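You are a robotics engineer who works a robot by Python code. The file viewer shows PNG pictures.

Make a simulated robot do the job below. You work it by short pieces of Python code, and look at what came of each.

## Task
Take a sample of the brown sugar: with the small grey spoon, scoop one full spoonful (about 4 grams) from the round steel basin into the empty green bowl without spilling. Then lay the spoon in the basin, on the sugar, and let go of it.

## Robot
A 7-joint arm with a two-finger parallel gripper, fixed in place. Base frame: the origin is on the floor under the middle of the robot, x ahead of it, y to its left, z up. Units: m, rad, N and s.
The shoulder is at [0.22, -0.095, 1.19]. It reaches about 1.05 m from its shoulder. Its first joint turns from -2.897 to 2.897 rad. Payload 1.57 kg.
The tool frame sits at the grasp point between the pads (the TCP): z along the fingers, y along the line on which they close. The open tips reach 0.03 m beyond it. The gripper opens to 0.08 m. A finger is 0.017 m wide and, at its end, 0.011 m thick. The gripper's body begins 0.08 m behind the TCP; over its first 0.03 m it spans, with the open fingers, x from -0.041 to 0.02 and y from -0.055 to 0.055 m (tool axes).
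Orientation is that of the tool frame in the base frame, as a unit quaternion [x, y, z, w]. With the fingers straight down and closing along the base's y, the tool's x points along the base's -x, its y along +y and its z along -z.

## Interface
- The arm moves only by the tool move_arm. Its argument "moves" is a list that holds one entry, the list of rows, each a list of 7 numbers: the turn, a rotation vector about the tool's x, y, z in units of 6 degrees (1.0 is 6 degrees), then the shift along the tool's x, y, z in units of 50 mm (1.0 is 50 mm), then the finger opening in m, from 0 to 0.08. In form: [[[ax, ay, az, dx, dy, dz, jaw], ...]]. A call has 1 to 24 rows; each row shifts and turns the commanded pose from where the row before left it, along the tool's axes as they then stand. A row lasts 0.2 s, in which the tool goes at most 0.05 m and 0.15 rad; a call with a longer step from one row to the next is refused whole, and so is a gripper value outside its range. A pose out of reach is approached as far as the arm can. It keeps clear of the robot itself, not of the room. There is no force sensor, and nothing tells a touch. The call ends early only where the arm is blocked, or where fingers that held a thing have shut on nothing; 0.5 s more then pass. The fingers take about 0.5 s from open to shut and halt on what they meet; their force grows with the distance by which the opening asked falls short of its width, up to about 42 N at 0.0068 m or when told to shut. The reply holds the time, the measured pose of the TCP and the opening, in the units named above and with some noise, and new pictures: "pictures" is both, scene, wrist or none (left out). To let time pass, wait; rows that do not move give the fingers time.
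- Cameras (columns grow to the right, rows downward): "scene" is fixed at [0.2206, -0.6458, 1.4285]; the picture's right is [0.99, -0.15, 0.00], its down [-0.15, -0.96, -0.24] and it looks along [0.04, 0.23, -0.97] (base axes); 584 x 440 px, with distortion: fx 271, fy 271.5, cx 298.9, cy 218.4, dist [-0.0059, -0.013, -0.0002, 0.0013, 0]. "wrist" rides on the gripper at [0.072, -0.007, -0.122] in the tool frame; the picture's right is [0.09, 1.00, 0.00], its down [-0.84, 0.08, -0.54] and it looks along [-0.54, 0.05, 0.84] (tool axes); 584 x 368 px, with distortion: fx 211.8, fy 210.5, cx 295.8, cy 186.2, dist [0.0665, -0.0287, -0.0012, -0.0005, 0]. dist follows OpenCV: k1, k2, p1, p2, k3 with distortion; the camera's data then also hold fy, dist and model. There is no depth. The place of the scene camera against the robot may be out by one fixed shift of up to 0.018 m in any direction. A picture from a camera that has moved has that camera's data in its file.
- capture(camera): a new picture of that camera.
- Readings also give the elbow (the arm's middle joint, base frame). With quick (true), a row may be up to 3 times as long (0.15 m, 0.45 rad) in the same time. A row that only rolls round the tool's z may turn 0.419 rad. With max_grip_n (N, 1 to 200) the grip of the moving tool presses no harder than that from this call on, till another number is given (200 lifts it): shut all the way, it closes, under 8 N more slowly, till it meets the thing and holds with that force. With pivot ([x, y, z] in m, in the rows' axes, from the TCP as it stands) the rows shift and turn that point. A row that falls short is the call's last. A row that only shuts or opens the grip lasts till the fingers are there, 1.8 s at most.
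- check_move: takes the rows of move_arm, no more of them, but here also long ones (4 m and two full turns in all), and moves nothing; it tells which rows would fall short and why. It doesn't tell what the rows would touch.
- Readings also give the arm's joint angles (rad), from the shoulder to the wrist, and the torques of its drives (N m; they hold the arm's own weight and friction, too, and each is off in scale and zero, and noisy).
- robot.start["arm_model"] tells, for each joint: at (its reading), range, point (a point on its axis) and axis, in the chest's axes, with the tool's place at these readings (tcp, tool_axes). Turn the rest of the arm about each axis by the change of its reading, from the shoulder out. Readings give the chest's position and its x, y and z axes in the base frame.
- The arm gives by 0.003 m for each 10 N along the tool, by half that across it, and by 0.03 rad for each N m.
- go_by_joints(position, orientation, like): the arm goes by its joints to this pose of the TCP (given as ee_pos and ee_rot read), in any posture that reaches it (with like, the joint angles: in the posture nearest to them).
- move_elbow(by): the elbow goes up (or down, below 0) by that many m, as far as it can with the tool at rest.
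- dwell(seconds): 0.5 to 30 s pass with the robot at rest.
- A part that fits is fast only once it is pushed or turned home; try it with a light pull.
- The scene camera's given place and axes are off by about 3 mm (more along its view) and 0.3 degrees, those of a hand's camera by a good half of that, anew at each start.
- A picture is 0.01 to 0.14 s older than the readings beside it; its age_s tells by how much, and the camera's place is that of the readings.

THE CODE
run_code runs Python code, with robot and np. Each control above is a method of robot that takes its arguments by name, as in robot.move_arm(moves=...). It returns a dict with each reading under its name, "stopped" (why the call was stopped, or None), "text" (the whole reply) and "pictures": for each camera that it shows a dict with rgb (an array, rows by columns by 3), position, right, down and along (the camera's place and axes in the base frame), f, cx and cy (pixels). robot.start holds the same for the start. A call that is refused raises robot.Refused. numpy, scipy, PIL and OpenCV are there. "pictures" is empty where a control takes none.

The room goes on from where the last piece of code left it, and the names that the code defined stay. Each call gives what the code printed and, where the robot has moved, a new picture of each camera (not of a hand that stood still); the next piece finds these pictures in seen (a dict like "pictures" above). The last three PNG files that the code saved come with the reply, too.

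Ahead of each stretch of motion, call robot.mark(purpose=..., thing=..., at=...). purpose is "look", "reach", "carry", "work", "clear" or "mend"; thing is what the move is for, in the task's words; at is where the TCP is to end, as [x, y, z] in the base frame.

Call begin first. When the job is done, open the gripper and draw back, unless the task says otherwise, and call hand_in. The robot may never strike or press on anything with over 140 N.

Request:
begin()

```text
The code runs in /workdir/runs/start0.
time_s: 0.0
ee_pos: [0.4052, -0.4809, 0.9905]
ee_rot: [-0.001, 1.0, 0.0, 0.001]
finger_gap: 0.0805
joint angles: [1.114, 0.482, -0.01, 2.255, -0.106, 0.466, -1.251]
joint torques: [0.07, -21.96, 0.37, -4.88, 0.02, -0.16, -0.05]
elbow: [0.324, -0.3104, 1.5556]
chest position: [0.2211, -0.0025, 1.1892]
chest axes: [[1.0, -0.0002, -0.0008], [0.0002, 1.0, 0.0014], [0.0008, -0.0014, 1.0]]
at 0 s; pictures: scene, wrist
```

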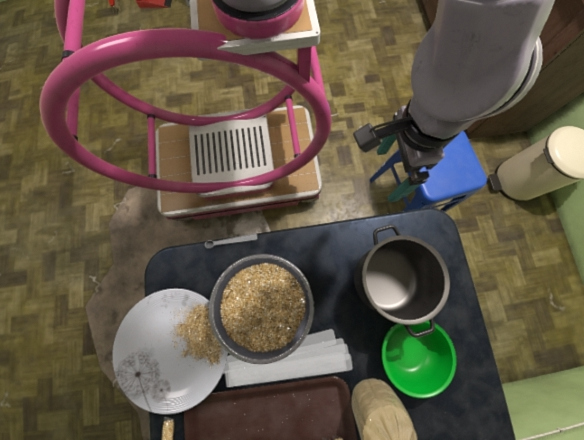

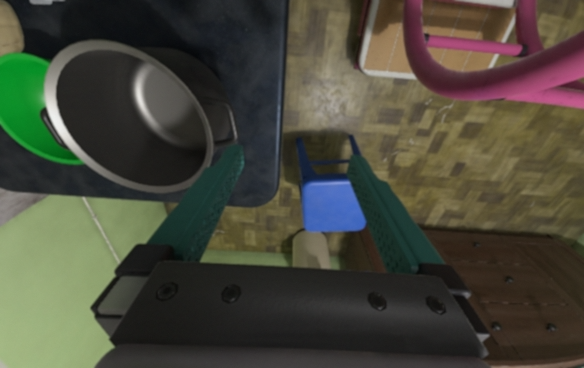

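```python
from PIL import Image
import cv2
s=robot.start
print(s.keys())
for k,v in s.items():
    if k not in('pictures',): print(k,v)
for c,p in s['pictures'].items():
    print(c,{k:v for k,v in p.items() if k!='rgb'})
im=Image.fromarray(s['pictures']['scene']['rgb'])
im.crop((100,200,500,440)).resize((1600,960),Image.LANCZOS).save('a.png')
im.crop((190,215,280,275)).resize((1440,960),Image.BICUBIC).save('b.png')
Image.fromarray(s['pictures']['wrist']['rgb']).resize((1168,736),Image.LANCZOS).save('c.png')
```

```text
dict_keys(['stopped', 'text', 'time_s', 'ee_pos', 'ee_rot', 'finger_gap', 'joint angles', 'joint torques', 'elbow', 'chest position', 'chest axes', 'pictures', 'arm_model'])
stopped None
text time_s: 0.0
ee_pos: [0.4052, -0.4809, 0.9905]
ee_rot: [-0.001, 1.0, 0.0, 0.001]
finger_gap: 0.0805
joint angles: [1.114, 0.482, -0.01, 2.255, -0.106, 0.466, -1.251]
joint torques: [0.07, -21.96, 0.37, -4.88, 0.02, -0.16, -0.05]
elbow: [0.324, -0.3104, 1.5556]
chest position: [0.2211, -0.0025, 1.1892]
chest axes: [[1.0, -0.0002, -0.0008], [0.0002, 1.0, 0.0014], [0.0008, -0.0014, 1.0]]
time_s 0.0
ee_pos [0.4052, -0.4809, 0.9905]
ee_rot [-0.001, 1.0, 0.0, 0.001]
finger_gap 0.0805
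joint angles [1.114, 0.482, -0.01, 2.255, -0.106, 0.466, -1.251]
joint torques [0.07, -21.96, 0.37, -4.88, 0.02, -0.16, -0.05]
elbow [0.324, -0.3104, 1.5556]
chest position [0.2211, -0.0025, 1.1892]
chest axes [[1.0, -0.0002, -0.0008], [0.0002, 1.0, 0.0014], [0.0008, -0.0014, 1.0]]
arm_model {'at': [1.11387, 0.48223, -0.01012, 2.25549, -0.10664, 0.46688, -1.25175], 'range': [[-2.86234, 2.86234], [-1.46608, 2.05949], [-2.56563, 2.56563], [0.03491, 2.56563], [-2.86234, 2.86234], [-2.86234, 2.86234], [-3.00197, 3.00197]], 'point': [[-0.0008, -0.0935, -0.1492], [-0.0009, -0.0933, 0.0008], [0.0257, -0.1474, 0.1164], [0.1032, -0.3061, 0.3674], [0.14, -0.3837, 0.2701], [0.1838, -0.4774, 0.0293], [0.1839, -0.4775, -0.0407]], 'axis': [[0.0008, -0.0014, -1.0], [0.8974, 0.4412, 0.0], [0.2039, -0.4149, 0.8867], [0.9013, 0.4331, -0.0046], [0.167, -0.3574, -0.9189], [0.8228, 0.2704, -0.5], [0.0009, -0.0021, -1.0]], 'slides': [False, False, False, False, False, False, False], 'tcp': [0.184, -0.4778, -0.1957], 'tool_axes': [[-1.0, 0.0002, -0.0009], [0.0002, 1.0, -0.0021], [0.0009, -0.0021, -1.0]]}
scene {'position': array([ 0.2206, -0.6458,  1.4285]), 'right': array([ 0.9886, -0.1504,  0.    ]), 'down': array([-0.1462, -0.9608, -0.2357]), 'along': array([ 0.0355,  0.233 , -0.9718]), 'f': 271.0, 'cx': 298.9, 'cy': 218.4, 'fy': 271.5, 'dist': array([-0.0059, -0.013 , -0.0002,  0.0013,  0.    ]), 'model': 'radial', 'age_s': 0.099}
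wrist {'position': array([ 0.333 , -0.487 ,  1.1127]), 'right': array([-9.160e-02,  9.958e-01,  8.000e-04]), 'down': array([0.8372, 0.0766, 0.5417]), 'along': array([ 0.5393,  0.0503, -0.8406]), 'f': 211.8, 'cx': 295.8, 'cy': 186.2, 'fy': 210.5, 'dist': array([ 0.0665, -0.0287, -0.0012, -0.0005,  0.    ]), 'model': 'radial', 'age_s': 0.041}
at 0 s; pictures: a.png, b.png, c.png
```

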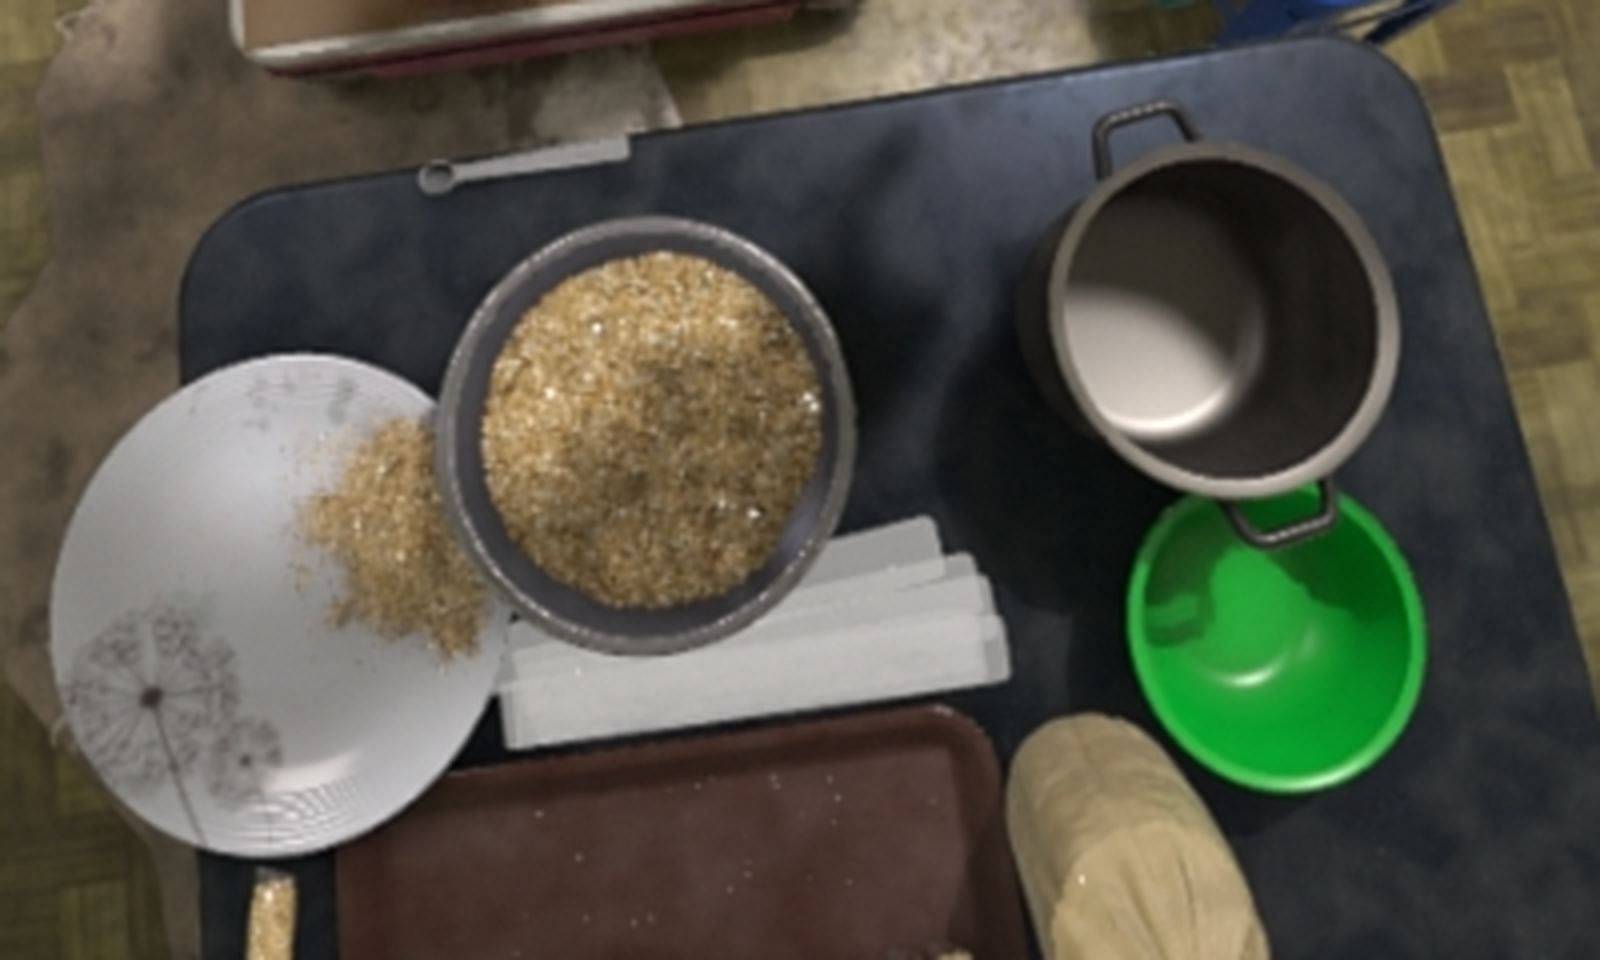

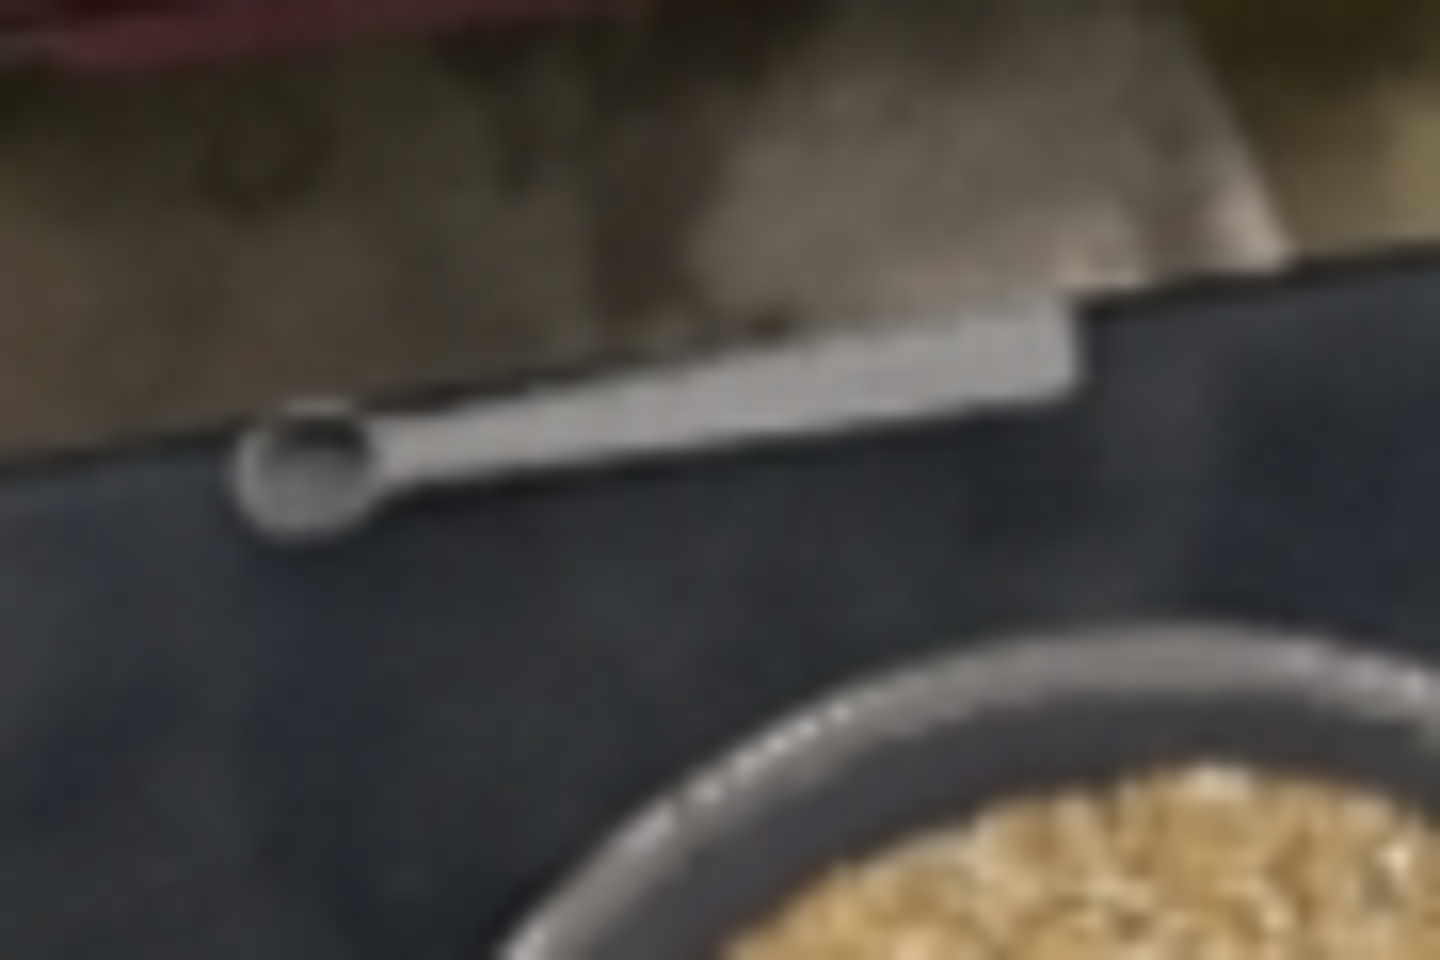

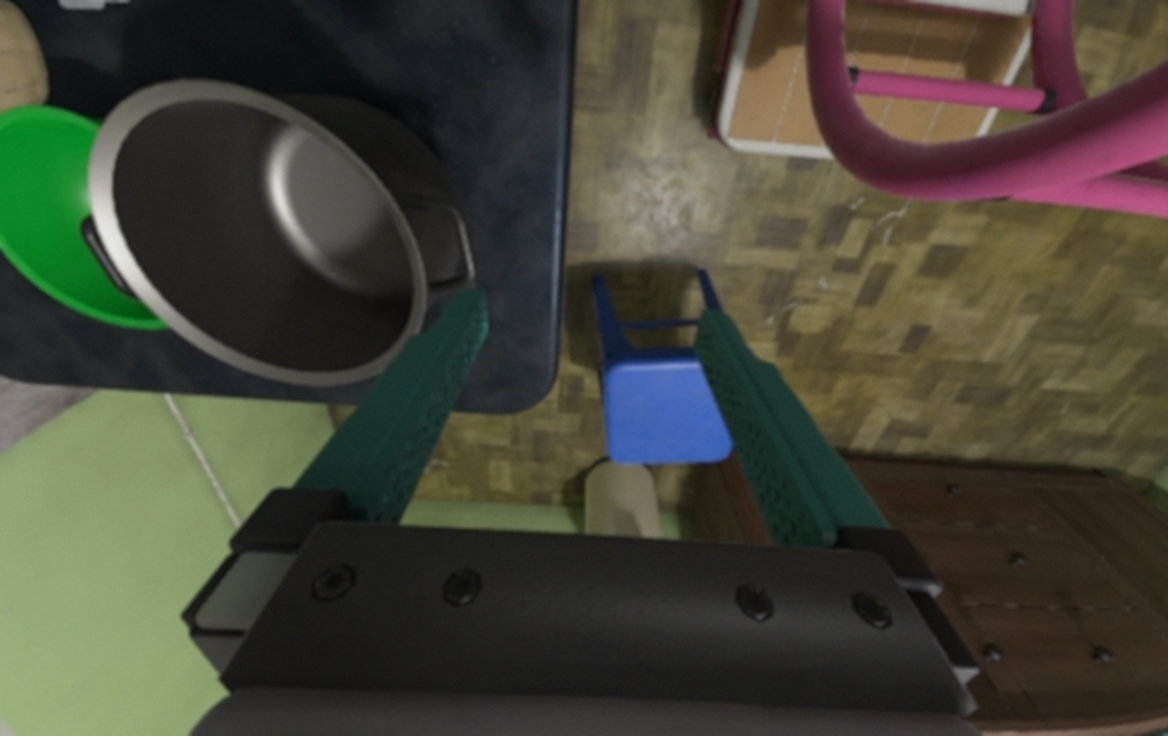

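```python
from scipy.spatial.transform import Rotation as Rot
from scipy.optimize import least_squares
np.set_printoptions(precision=4,suppress=True,linewidth=150)
def KD(p): return np.array([[p['f'],0,p['cx']],[0,p['fy'],p['cy']],[0,0,1.]]),np.array(p['dist'],float)
def Rc(p):
    M=np.array([p['right'],p['down'],p['along']],float).T
    u,_,vt=np.linalg.svd(M); return u@vt
def ray(p,uv):
    K,D=KD(p); uv=np.array(uv,float).reshape(-1,1,2)
    n=cv2.undistortPointsIter(uv,K,D,None,None,(3,50,1e-9)).reshape(-1,2)
    d=np.c_[n,np.ones(len(n))]@Rc(p).T
    return d/np.linalg.norm(d,axis=1)[:,None]
def onz(p,uv,z):
    d=ray(p,uv); o=np.array(p['position']); return o+d*((z-o[2])/d[:,2])[:,None]
def proj(p,X):
    K,D=KD(p); X=(np.array(X,float).reshape(-1,3)-p['position'])@Rc(p)
    return cv2.projectPoints(X,np.zeros(3),np.zeros(3),K,D)[0].reshape(-1,2)
def tri(obs):
    A=np.zeros((3,3));b=np.zeros(3)
    for p,uv in obs:
        d=ray(p,uv)[0];M=np.eye(3)-np.outer(d,d);A+=M;b+=M@p['position']
    X=np.linalg.solve(A,b)
    return X,[np.round(proj(p,X)[0]-uv,1) for p,uv in obs]
def avg(cam,n=6):
    ps=[robot.capture(camera=cam)['pictures'][cam] for _ in range(n)]
    p=dict(ps[-1]); p['rgb']=np.mean([q['rgb'] for q in ps],0).round().astype(np.uint8)
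    for k in('position','right','down','along'): p[k]=np.mean([q[k] for q in ps],0)
    return p
def crop(p,box,sc,name,gam=1.0,pts=None,grid=10):
    a=p['rgb'] if isinstance(p,dict) else p
    a=(255*(a/255.)**gam).astype(np.uint8)
    x0,y0,x1,y1=box
    im=np.array(Image.fromarray(a).crop(box).resize(((x1-x0)*sc,(y1-y0)*sc),Image.BICUBIC)).copy()
    if grid:
        for x in range(-(-x0//grid)*grid,x1,grid):
            X=int((x-x0+.5)*sc); cv2.line(im,(X,0),(X,8),(255,255,0),1); cv2.putText(im,str(x),(X-12,22),0,0.4,(255,255,0),1)
        for y in range(-(-y0//grid)*grid,y1,grid):
            Y=int((y-y0+.5)*sc); cv2.line(im,(0,Y),(8,Y),(255,255,0),1); cv2.putText(im,str(y),(10,Y+4),0,0.4,(255,255,0),1)
    if pts is not None:
        for u,v in pts: cv2.circle(im,(int((u-x0+.5)*sc),int((v-y0+.5)*sc)),2,(255,0,0),-1)
    Image.fromarray(im).save(name)
S0=avg('scene',8);W0=avg('wrist',6)
crop(S0,(340,195,480,405),6,'a.png',0.7)
crop(W0,(0,0,300,220),5,'b.png',0.7,grid=20)
crop(S0,(195,222,275,262),18,'c.png',0.8,grid=5)
```

```text
at 0 s; pictures: a.png, b.png, c.png
```

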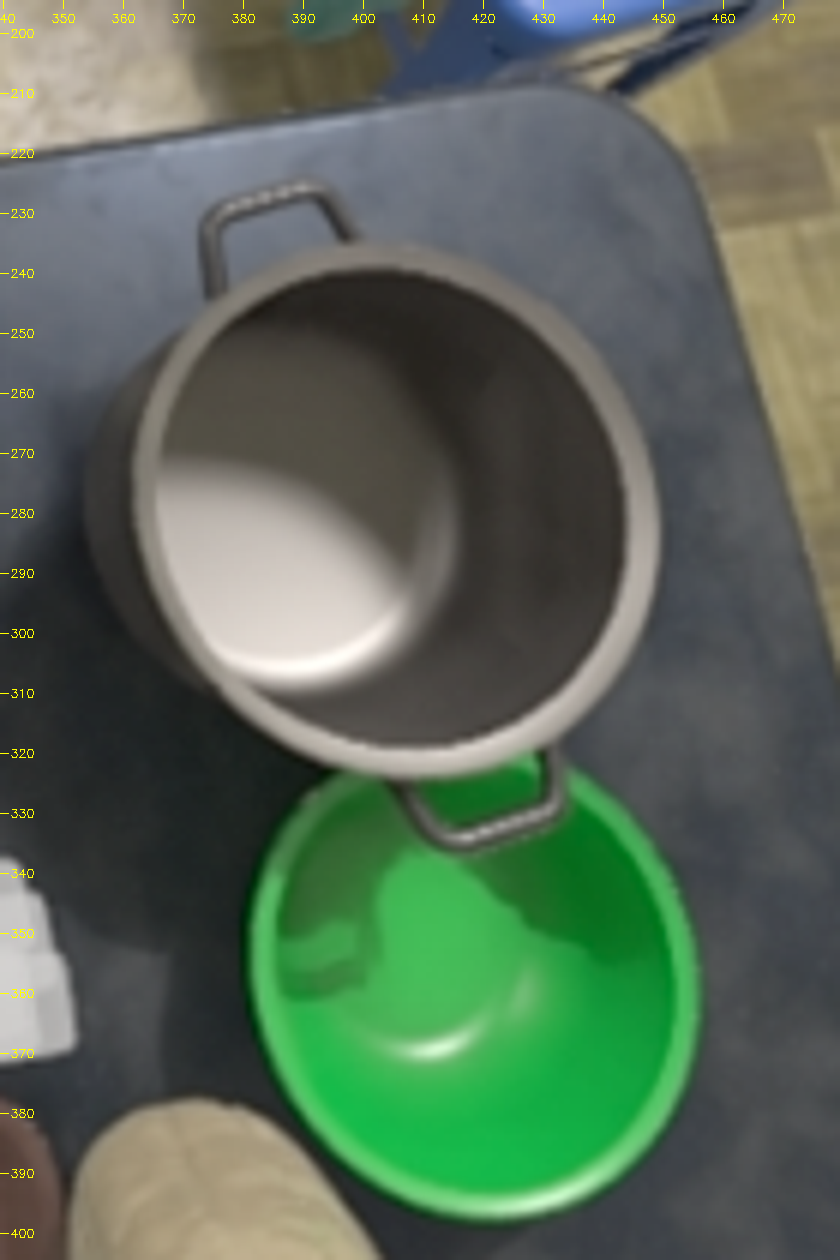

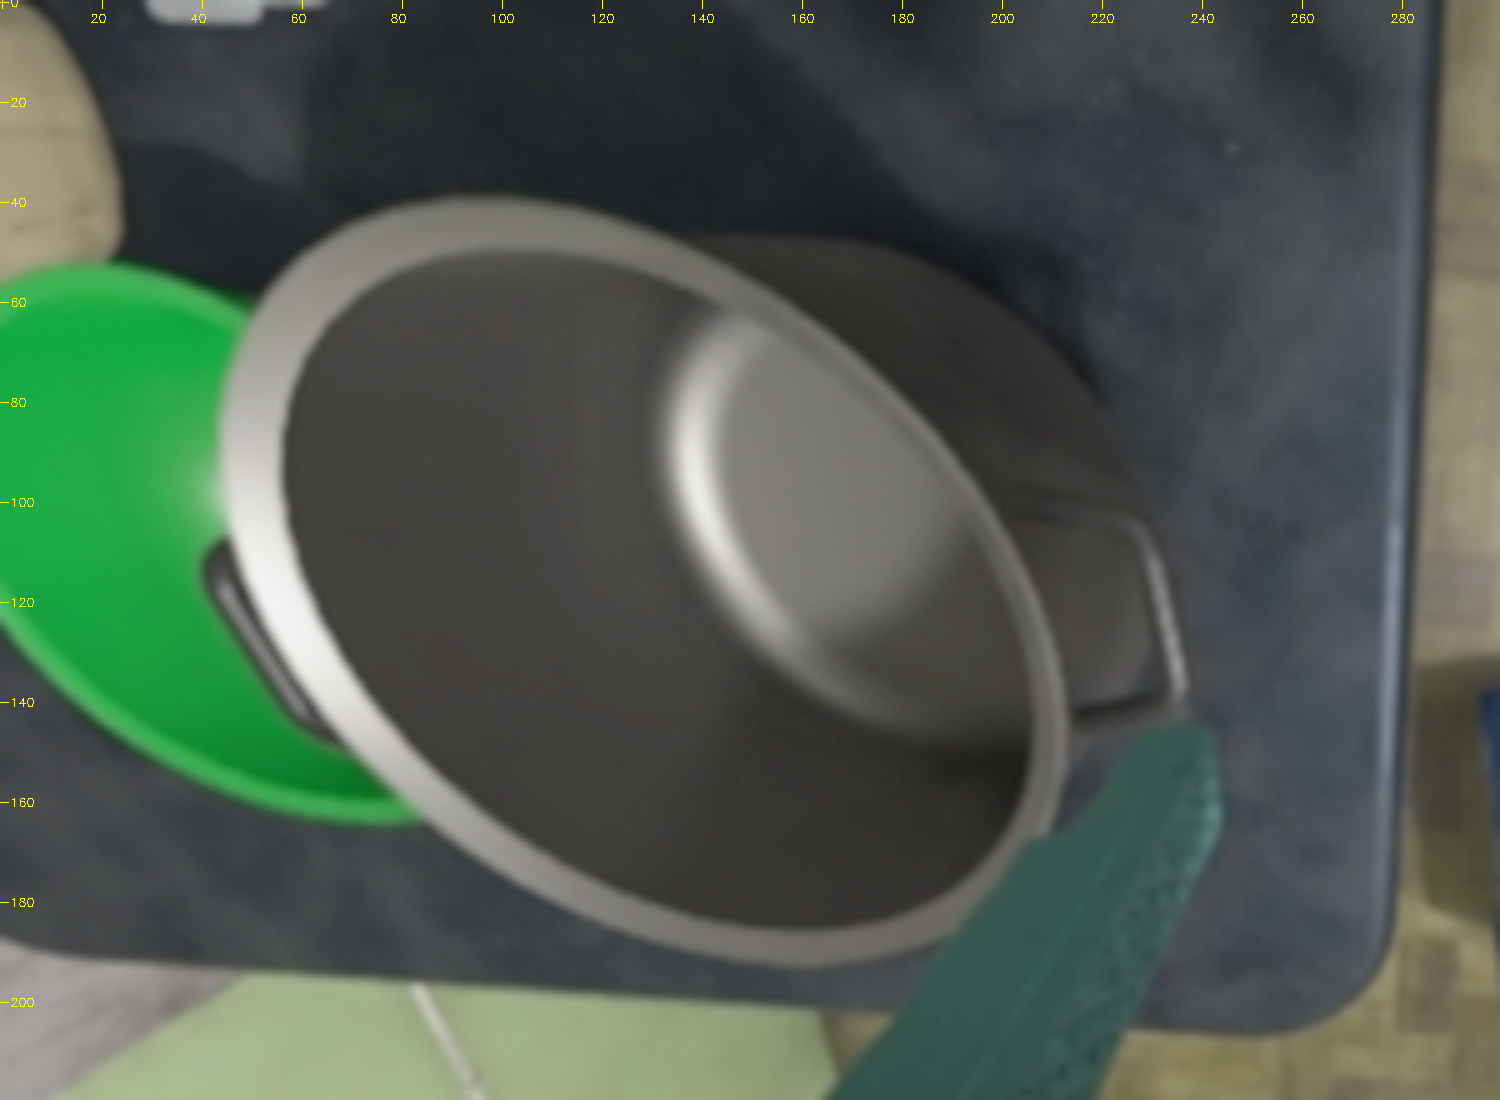

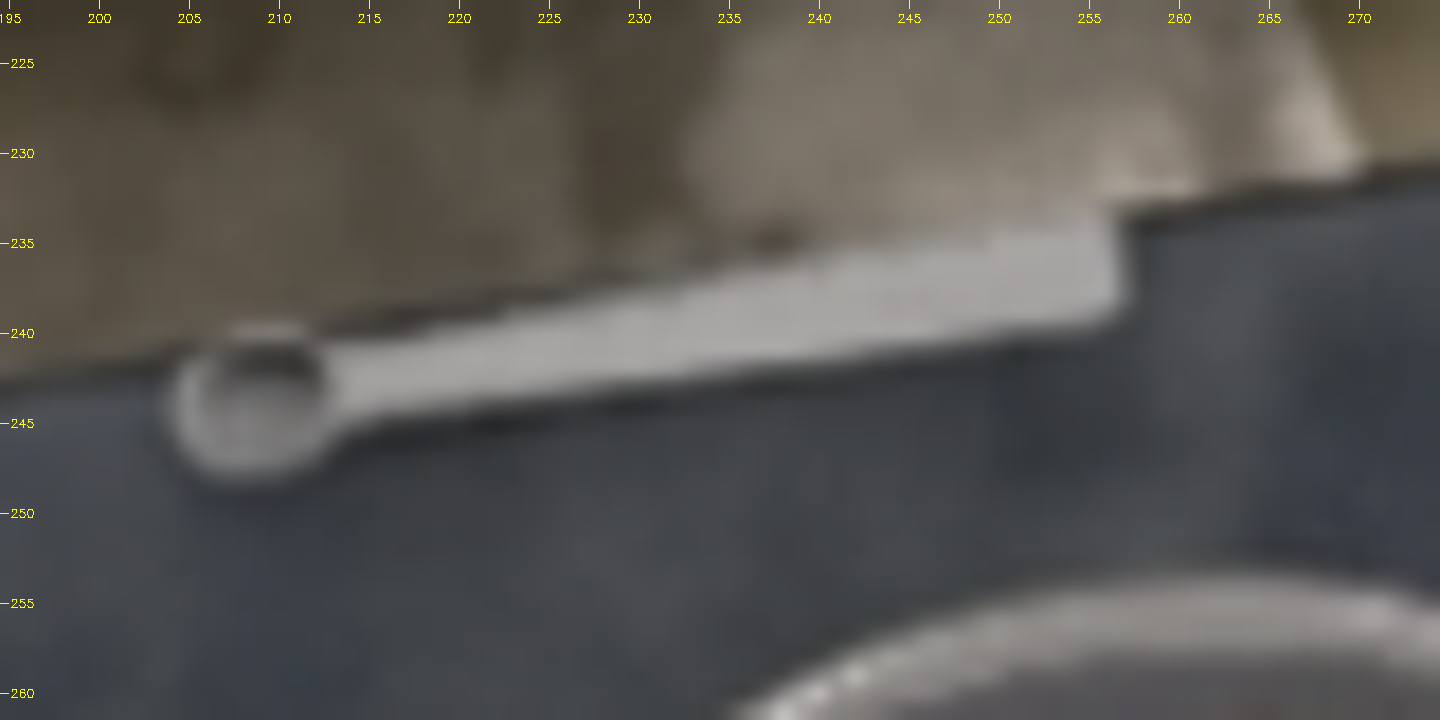

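```python
sa=lambda X,Y:(340+X/6-.5,195+Y/6-.5)
wb=lambda X,Y:(X/5-.5,Y/5-.5)
print(tri([(S0,sa(213,213)),(W0,wb(1140,525))]))
print(tri([(S0,sa(315,187)),(W0,wb(1178,705))]))
print(tri([(S0,sa(445,843)),(W0,wb(213,565))]))
print('corner',tri([(S0,sa(645,110)),(W0,wb(1355,1000))]))
for z in (0.68,0.70,0.72,0.74,0.76,0.78):
    print(z)
    print(' near edge scene',onz(S0,[sa(0,160),sa(500,87),(195,242.5)],z)[:,:2].ravel(),' wrist',onz(W0,[wb(1440,10),wb(1395,900)],z)[:,:2].ravel())
    print(' right edge scene',onz(S0,[sa(715,230),sa(835,660)],z)[:,:2].ravel(),' wrist',onz(W0,[wb(100,960),wb(880,1013)],z)[:,:2].ravel())
    print(' spoon',onz(S0,[(204,244),(208.5,243.7),(256.8,236)],z)[:,:2].ravel())
```

```text
(array([ 0.3956, -0.5588,  0.8599]), [array([-1.2,  0. ]), array([-0.3,  2.3])])
(array([ 0.438 , -0.5544,  0.8536]), [array([-0.3,  0.1]), array([0. , 0.5])])
(array([ 0.4296, -0.7777,  0.8488]), [array([-1.3,  0.1]), array([0.3, 2.2])])
corner (array([ 0.6585, -0.5183,  0.6866]), [array([-1.9,  1.4]), array([0.9, 2.3])])
0.68
 near edge scene [ 0.3605 -0.4916  0.6033 -0.4924 -0.049  -0.491 ]  wrist [ 0.2777 -0.5043  0.5954 -0.5039]
 right edge scene [ 0.6854 -0.5751  0.6835 -0.77  ]  wrist [ 0.6869 -1.116   0.6858 -0.7567]
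 spoon [-0.0244 -0.499  -0.0119 -0.5     0.1238 -0.4986]
0.7
 near edge scene [ 0.3567 -0.4957  0.593  -0.4965 -0.0418 -0.4951]  wrist [ 0.2802 -0.5035  0.5832 -0.5031]
 right edge scene [ 0.673  -0.577   0.6712 -0.7667]  wrist [ 0.6705 -1.0869  0.6695 -0.7443]
 spoon [-0.0179 -0.5029 -0.0057 -0.5039  0.1263 -0.5026]
0.72
 near edge scene [ 0.353  -0.4998  0.5828 -0.5006 -0.0346 -0.4993]  wrist [ 0.2828 -0.5027  0.5711 -0.5023]
 right edge scene [ 0.6606 -0.5789  0.6588 -0.7633]  wrist [ 0.6542 -1.0578  0.6532 -0.7318]
 spoon [-0.0113 -0.5068  0.0005 -0.5078  0.1289 -0.5065]
0.74
 near edge scene [ 0.3492 -0.504   0.5726 -0.5047 -0.0274 -0.5034]  wrist [ 0.2853 -0.5019  0.559  -0.5015]
 right edge scene [ 0.6482 -0.5808  0.6464 -0.76  ]  wrist [ 0.6378 -1.0288  0.6368 -0.7193]
 spoon [-0.0048 -0.5107  0.0067 -0.5117  0.1315 -0.5104]
0.76
 near edge scene [ 0.3455 -0.5081  0.5624 -0.5088 -0.0202 -0.5075]  wrist [ 0.2879 -0.5011  0.5469 -0.5007]
 right edge scene [ 0.6358 -0.5827  0.6341 -0.7567]  wrist [ 0.6214 -0.9997  0.6205 -0.7069]
 spoon [ 0.0018 -0.5147  0.0129 -0.5156  0.1341 -0.5144]
0.78
 near edge scene [ 0.3418 -0.5122  0.5521 -0.5129 -0.013  -0.5117]  wrist [ 0.2904 -0.5003  0.5347 -0.5   ]
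 right edge scene [ 0.6233 -0.5846  0.6217 -0.7534]  wrist [ 0.6051 -0.9706  0.6042 -0.6944]
 spoon [ 0.0083 -0.5186  0.0192 -0.5195  0.1367 -0.5183]
at 0 s; pictures: none, as the robot has not moved
```

```python
P=np.array(s['ee_pos']);Rm=Rot.from_quat(s['ee_rot']).as_matrix()
pts=[P+Rm@np.array([x,y,z]) for x in(-.0085,.0085) for y in(-.04,.04,-.051,.051) for z in(.03,)]
crop(S0,(345,100,465,220),9,'a.png',0.7,pts=proj(S0,pts))
crop(S0,(300,330,470,440),8,'b.png',0.8)
crop(S0,(195,245,330,375),8,'c.png',0.9)
```

```text
at 0 s; pictures: a.png, b.png, c.png
```

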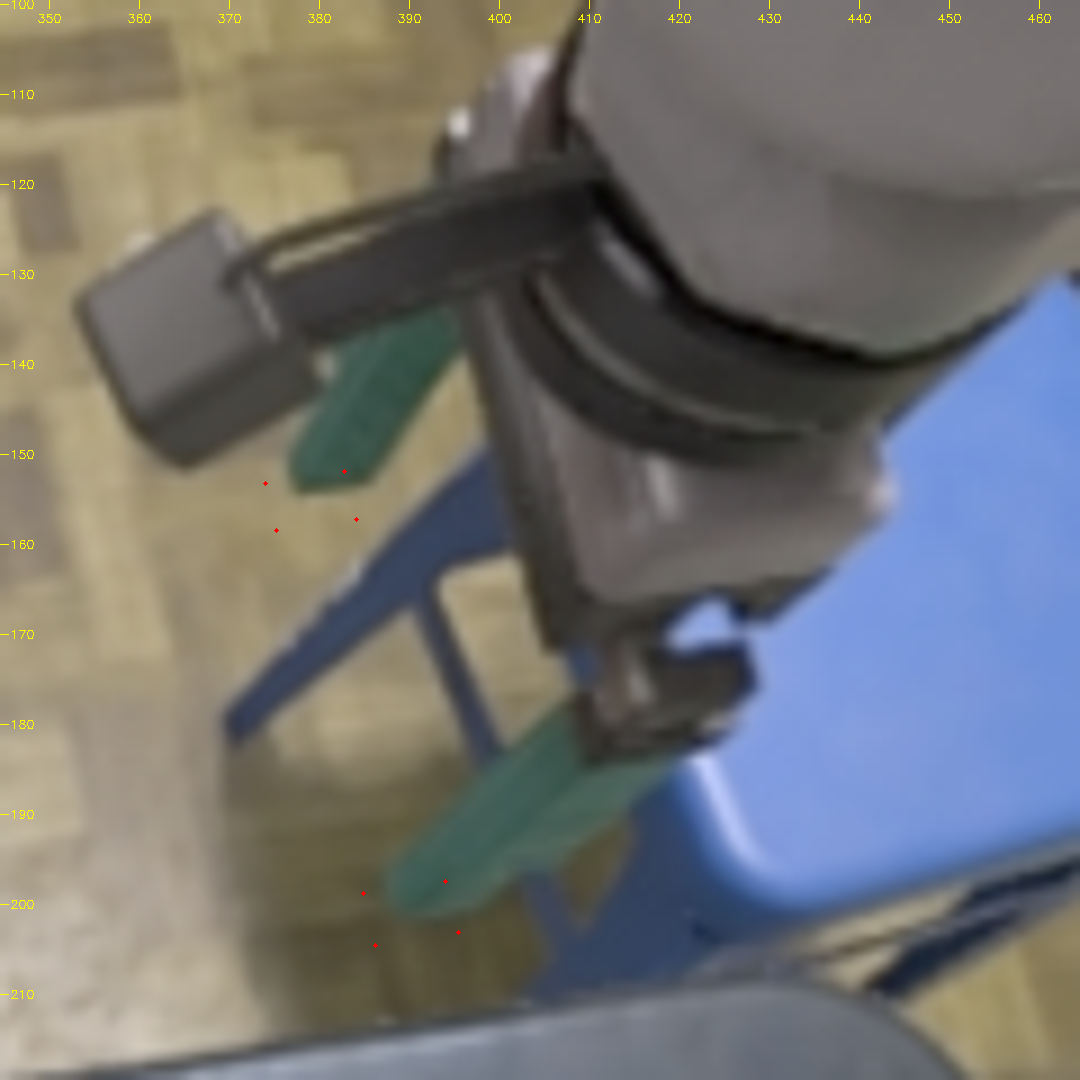

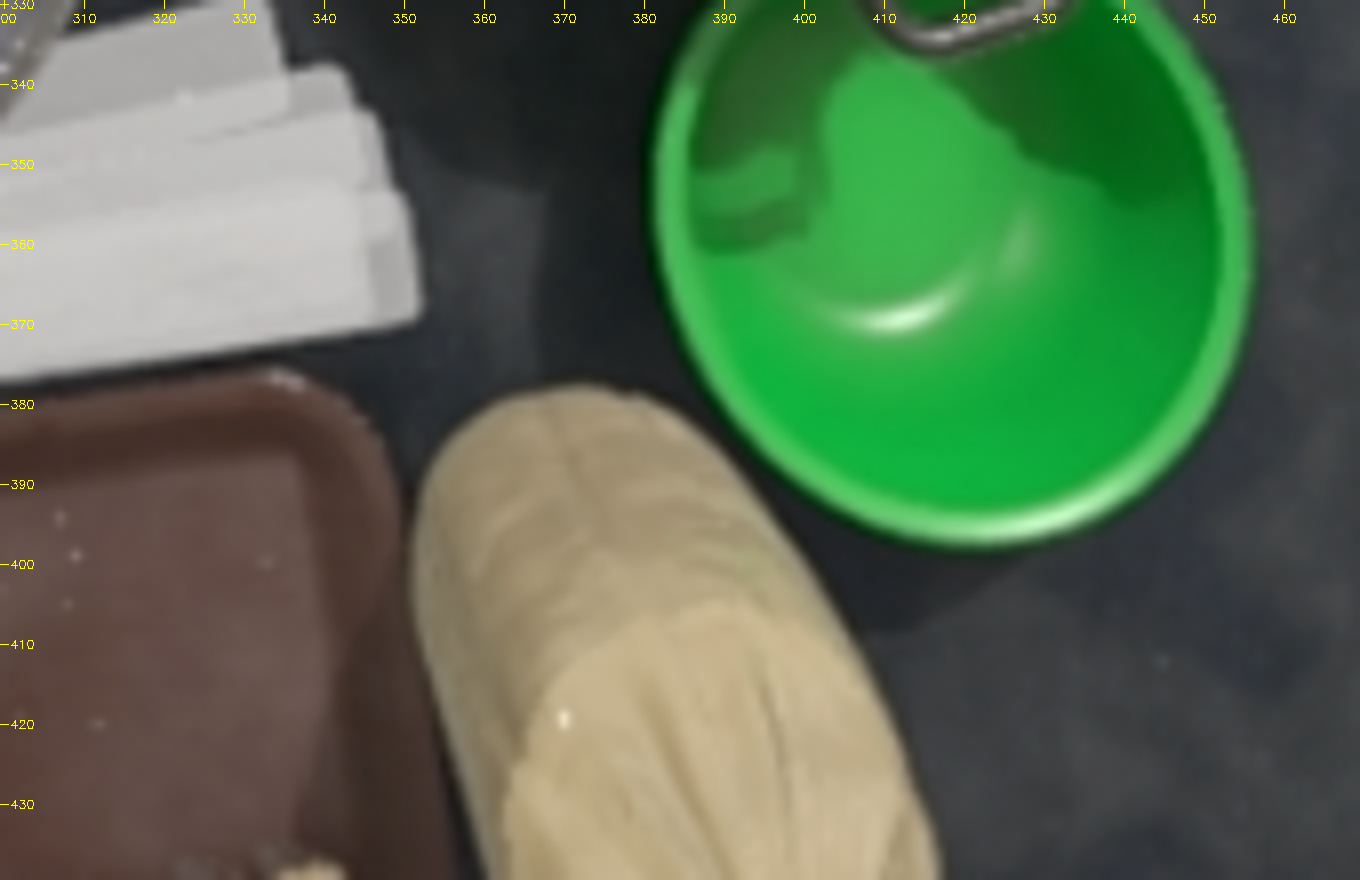

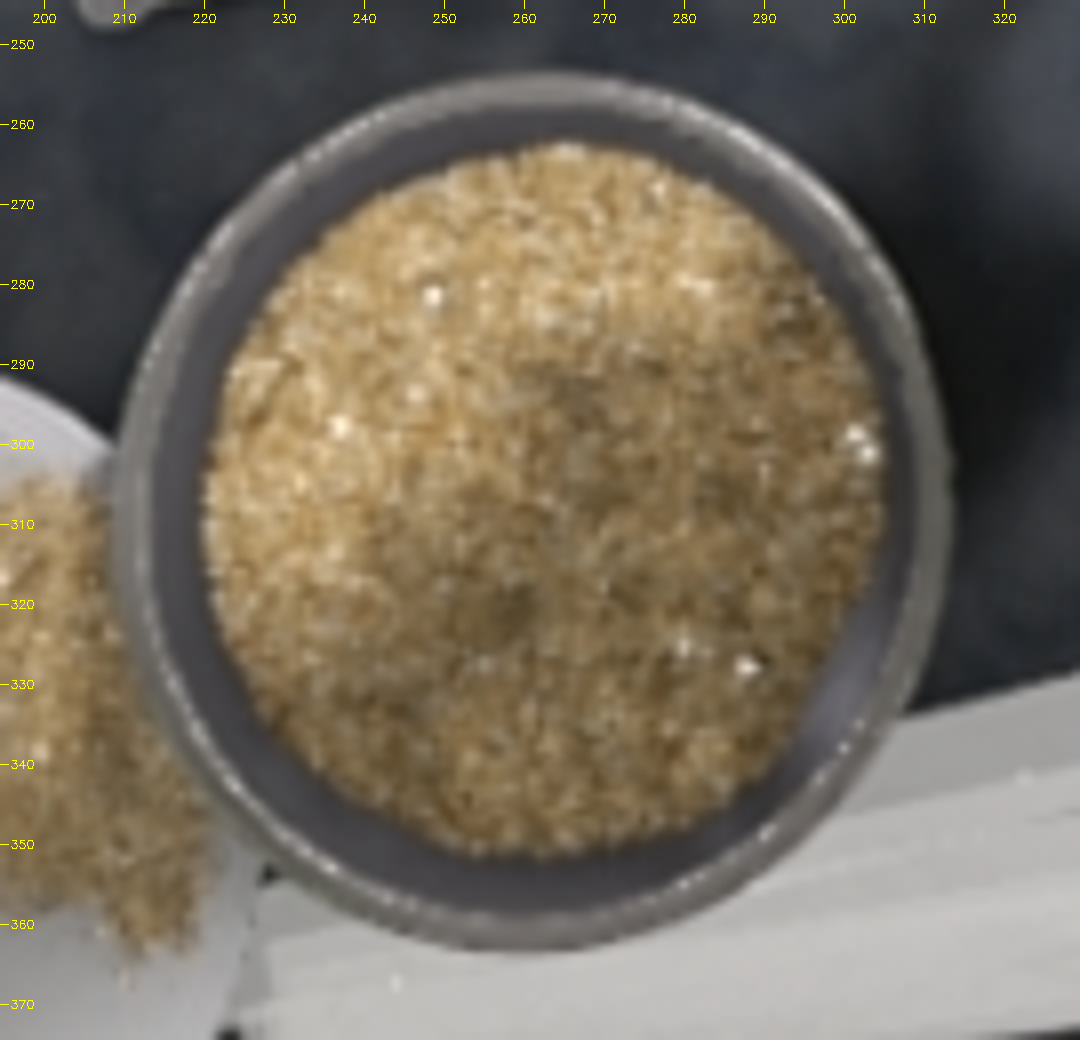

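```python
am=s['arm_model'];CP=np.array(s['chest position']);CA=np.array(s['chest axes']).T
q0=np.array(am['at']);JP=np.array(am['point']);JA=np.array(am['axis']);JA/=np.linalg.norm(JA,axis=1)[:,None];RG=np.array(am['range'])
def fk(q,allp=False):
    R=np.eye(3);t=np.zeros(3);pts=[]
    for i in range(7):
        pts.append(CP+CA@(R@JP[i]+t))
        Ri=Rot.from_rotvec(JA[i]*(q[i]-q0[i])).as_matrix()
        t=t+R@(JP[i]-Ri@JP[i]);R=R@Ri
    p=CP+CA@(R@np.array(am['tcp'])+t);Rt=CA@R@np.array(am['tool_axes']).T
    return (p,Rt,np.array(pts)) if allp else (p,Rt)
def ik(p,R,qi,w=0.02):
    def f(q):
        a,b=fk(q);return np.r_[(a-p)*10,Rot.from_matrix(b.T@R).as_rotvec()*2,w*(q-qi)]
    r=least_squares(f,np.clip(qi,RG[:,0]+1e-4,RG[:,1]-1e-4),bounds=(RG[:,0],RG[:,1]))
    return r.x,np.linalg.norm(r.fun[:3])/10,np.linalg.norm(r.fun[3:6])/2
def ori(yaw,tilt,roll=0):
    # yaw: heading of tool x (deg); tilt: fingers lean toward heading; roll about heading
    R0=np.diag([1.,-1,-1])
    return Rot.from_euler('z',yaw,degrees=True).as_matrix()@Rot.from_euler('x',roll,degrees=True).as_matrix()@Rot.from_euler('y',-tilt,degrees=True).as_matrix()@R0
cmd={'p':np.array(s['ee_pos'],float),'R':Rot.from_quat(s['ee_rot']).as_matrix(),'jaw':0.08}
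def rows_of(poses):
    p,R=cmd['p'],cmd['R'];rows=[]
    for pp,RR,j in poses:
        rv=Rot.from_matrix(R.T@RR).as_rotvec();d=R.T@(pp-p)
        rows.append([*map(float,rv/np.radians(6)),*map(float,d/0.05),float(j)]);p,R=pp,RR
    return rows
def ease(n,k=0.7):
    t=np.arange(1,n+1)/n; return (1-k)*t+k*(0.5-0.5*np.cos(np.pi*t))
def line(p1,R1,j1=None,n=None,frm=None,v=0.035,w=0.10,k=0.7):
    p,R,j=frm if frm is not None else (cmd['p'],cmd['R'],cmd['jaw'])
    if j1 is None:j1=j
    rv=Rot.from_matrix(R.T@R1).as_rotvec();p1=np.array(p1,float)
    if n is None:n=int(max(2,np.ceil(np.linalg.norm(p1-p)/v),np.ceil(np.linalg.norm(rv)/w)))
    return [(p+(p1-p)*t,R@Rot.from_rotvec(rv*t).as_matrix(),j+(j1-j)*t) for t in ease(n,k)]
def go(poses,**kw):
    global last
    r=robot.move_arm(moves=[rows_of(poses)],**kw);last=r
    cmd['p'],cmd['R'],cmd['jaw']=poses[-1]
    Rm=Rot.from_quat(r['ee_rot']).as_matrix()
    print('stopped',r['stopped'],'t',r['time_s'],'pos',r['ee_pos'],'err mm',(np.array(r['ee_pos'])-cmd['p'])*1000,'rot err',np.degrees(Rot.from_matrix(Rm@cmd['R'].T).as_rotvec()),'gap',r['finger_gap'])
    print('q',r['joint angles'],'tau',r['joint torques'],'elbow',r['elbow'])
    return r
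print(ori(180,0), fk(q0))
q=q0
for name,p,R in [('mid',[.25,-.5,.92],ori(180,20)),('grasp',[.115,-.505,.745],ori(180,35)),('lift',[.13,-.55,.88],ori(215,30)),('scoop',[.12,-.62,.86],ori(255,0)),('lvl',[.12,-.62,.85],ori(270,35)),('carry',[.24,-.76,.90],ori(310,35)),('bowl',[.36,-.83,.88],ori(345,35))]:
    q,e,er=ik(np.array(p),R,q);print(name,q,round(e,4),round(er,4),fk(q,True)[2][3])
print(robot.check_move(moves=[rows_of(line([.115,-.505,.76],ori(180,35)))])['text'])
```

```text
[[-1.  0.  0.]
 [ 0.  1.  0.]
 [ 0.  0. -1.]] (array([ 0.4048, -0.4801,  0.9927]), array([[-1.    ,  0.0004,  0.0001],
       [ 0.0004,  1.    , -0.0007],
       [-0.0001, -0.0007, -1.    ]]))
mid [ 0.9515  0.7313 -0.4204  2.2695 -0.2887  0.338  -1.1741] 0.0 0.0001 [ 0.3911 -0.3642  1.4886]
grasp [ 0.9606  1.3419 -0.573   2.0834 -0.1578  0.021  -1.0332] 0.0 0.0001 [ 0.449  -0.4617  1.2553]
lift [ 0.8979  1.0316 -0.756   2.3143 -0.4278 -0.3261 -1.3104] 0.0 0.0001 [ 0.4402 -0.4167  1.3877]
scoop [ 1.0607  1.2197 -0.9624  1.902  -1.4798 -1.0558 -0.6684] 0.0 0.0003 [ 0.3942 -0.4752  1.3176]
lvl [ 0.9222  1.4338 -1.0355  2.229  -0.2735 -1.397  -1.5035] 0.0 0.0003 [ 0.454  -0.4623  1.2288]
carry [ 0.9254  1.4116 -1.1604  1.7864 -0.5609 -1.5974 -1.5212] 0.0 0.0001 [ 0.45   -0.4631  1.2428]
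bowl [ 1.0122  1.506  -1.1409  1.2547 -0.669  -1.7585 -1.5505] 0.0 0.0001 [ 0.4192 -0.4841  1.2012]
every row is in reach
at 0 s; pictures: scene, wrist
```

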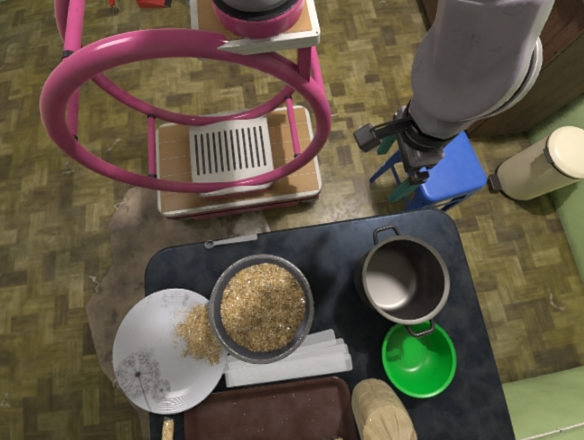

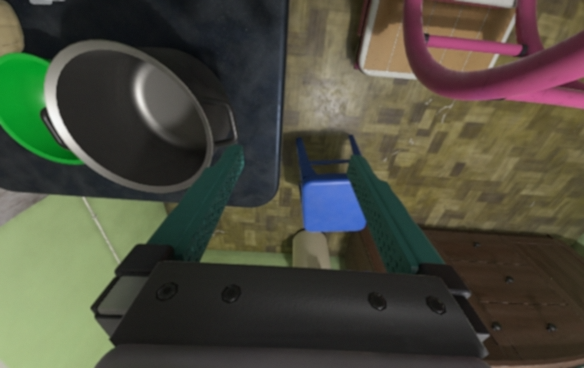

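```python
robot.mark(purpose='reach',thing='small grey spoon',at=[0.12,-0.505,0.745])
r=go(line([0.24,-0.495,0.915],ori(180,24),0.05,n=7))
W1=avg('wrist',6);S1=avg('scene',4)
crop(W1,(0,0,584,368),3,'a.png',0.8,grid=20)
```

```text
stopped None t 2.8 pos [0.2396, -0.4926, 0.9158] err mm [-0.4  2.4  0.8] rot err [-0.0477  0.3737 -0.2243] gap 0.0491
q [0.895, 0.761, -0.464, 2.281, -0.393, 0.349, -1.052] tau [0.04, -24.82, -3.58, -2.13, -0.01, -0.05, -0.01] elbow [0.4091, -0.3591, 1.4801]
at 3 s; pictures: scene, wrist, a.png
```

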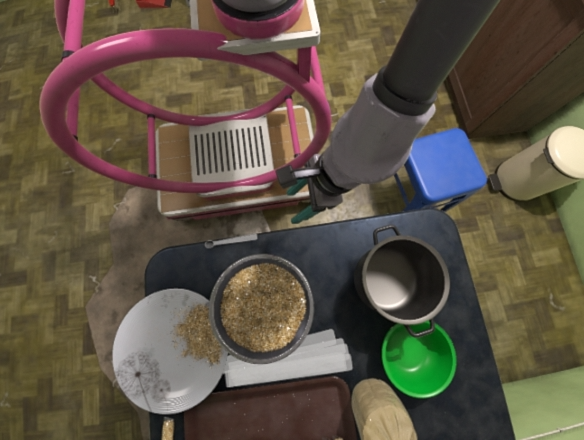

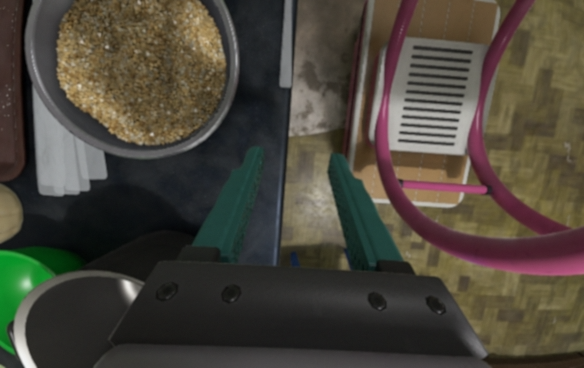

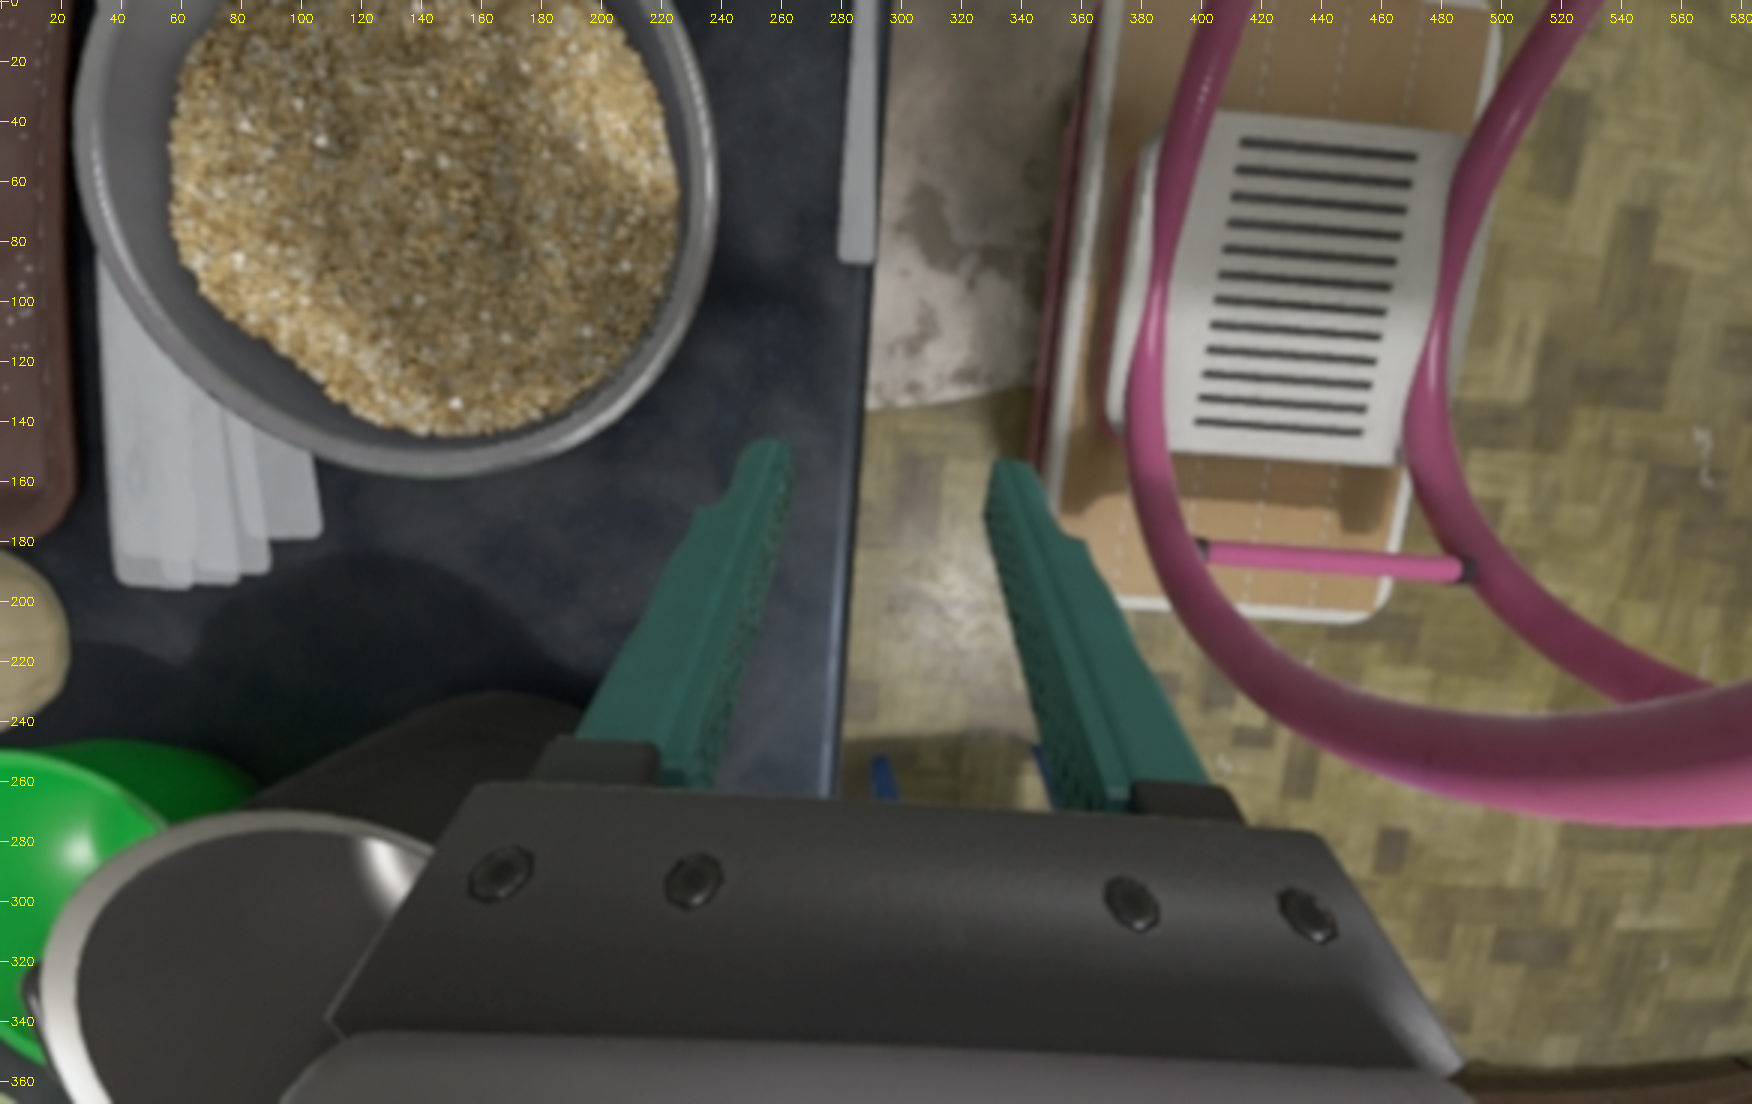

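```python
r=robot.capture(camera='wrist');print(r['text'])
w3=lambda X,Y:(X/3-.5,Y/3-.5)
sb=lambda X,Y:(300+X/8-.5,330+Y/8-.5)
print('handle end',tri([(S0,(256.8,236)),(W1,w3(856,263))]))
print('paper A',tri([(S0,sb(422,320)),(W1,w3(115,585)),(W0,wb(150,22))]),tri([(W1,w3(115,585)),(W0,wb(150,22))]))
print('paper B',tri([(S0,sb(403,188)),(W1,w3(193,589)),(W0,wb(264,25))]),tri([(W1,w3(193,589)),(W0,wb(264,25))]))
print('paper C',tri([(S0,sb(343,63)),(W1,w3(271,573))]))
for z in(.70,.71,.72,.73):print(z,onz(W1,[w3(838,263),w3(874,264),w3(852,0),w3(878,0),w3(891,0),w3(838,790)],z)[:,:2].ravel())
```

```text
taken
handle end (array([ 0.1311, -0.51  ,  0.7388]), [array([-0.1, -0.1]), array([-0.1,  0.2])])
paper A (array([ 0.314 , -0.8571,  0.7287]), [array([-0.4,  0.1]), array([-0.3,  0.4]), array([0.3, 0.3])]) (array([ 0.3137, -0.8582,  0.7276]), [array([-0.2, -0. ]), array([0.2, 0. ])])
paper B (array([ 0.3146, -0.8216,  0.7281]), [array([-0.7,  0.3]), array([-0.6,  1.2]), array([0.8, 0.1])]) (array([ 0.3144, -0.8273,  0.7221]), [array([-0.5, -0.1]), array([0.5, 0.1])])
paper C (array([ 0.3037, -0.7849,  0.7272]), [array([-0.6,  0.2]), array([0.2, 1.1])])
0.7 [ 0.1205 -0.5205  0.1191 -0.5017  0.0011 -0.5215 -0.0002 -0.5089 -0.0009 -0.5025  0.4178 -0.4999]
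0.71 [ 0.1233 -0.5199  0.1221 -0.5016  0.0074 -0.5208  0.006  -0.5086  0.0054 -0.5024  0.4124 -0.4999]
0.72 [ 0.1262 -0.5193  0.125  -0.5016  0.0136 -0.5202  0.0123 -0.5083  0.0116 -0.5024  0.407  -0.4999]
0.73 [ 0.1291 -0.5187  0.1279 -0.5015  0.0198 -0.5196  0.0185 -0.508   0.0179 -0.5023  0.4016 -0.4998]
at 3 s; pictures: none, as the robot has not moved
```

```python
r=go(line([0.15,-0.508,0.835],ori(180,33),0.04,n=5))
W2=avg('wrist',8);S2=avg('scene',4)
crop(W2,(0,0,584,368),3,'a.png',0.8,grid=20)
crop(W2,(255,35,335,185),8,'b.png',0.8,grid=10)
```

```text
stopped None t 4.2 pos [0.148, -0.5073, 0.8376] err mm [-2.   0.7  2.6] rot err [ 0.1546 -0.0076 -0.2848] gap 0.0409
q [0.932, 1.073, -0.576, 2.204, -0.393, 0.155, -0.962] tau [-0.33, -27.42, -5.41, 0.07, -0.01, 0.04, 0.02] elbow [0.4392, -0.4274, 1.3699]
at 4 s; pictures: scene, wrist, a.png, b.png
```

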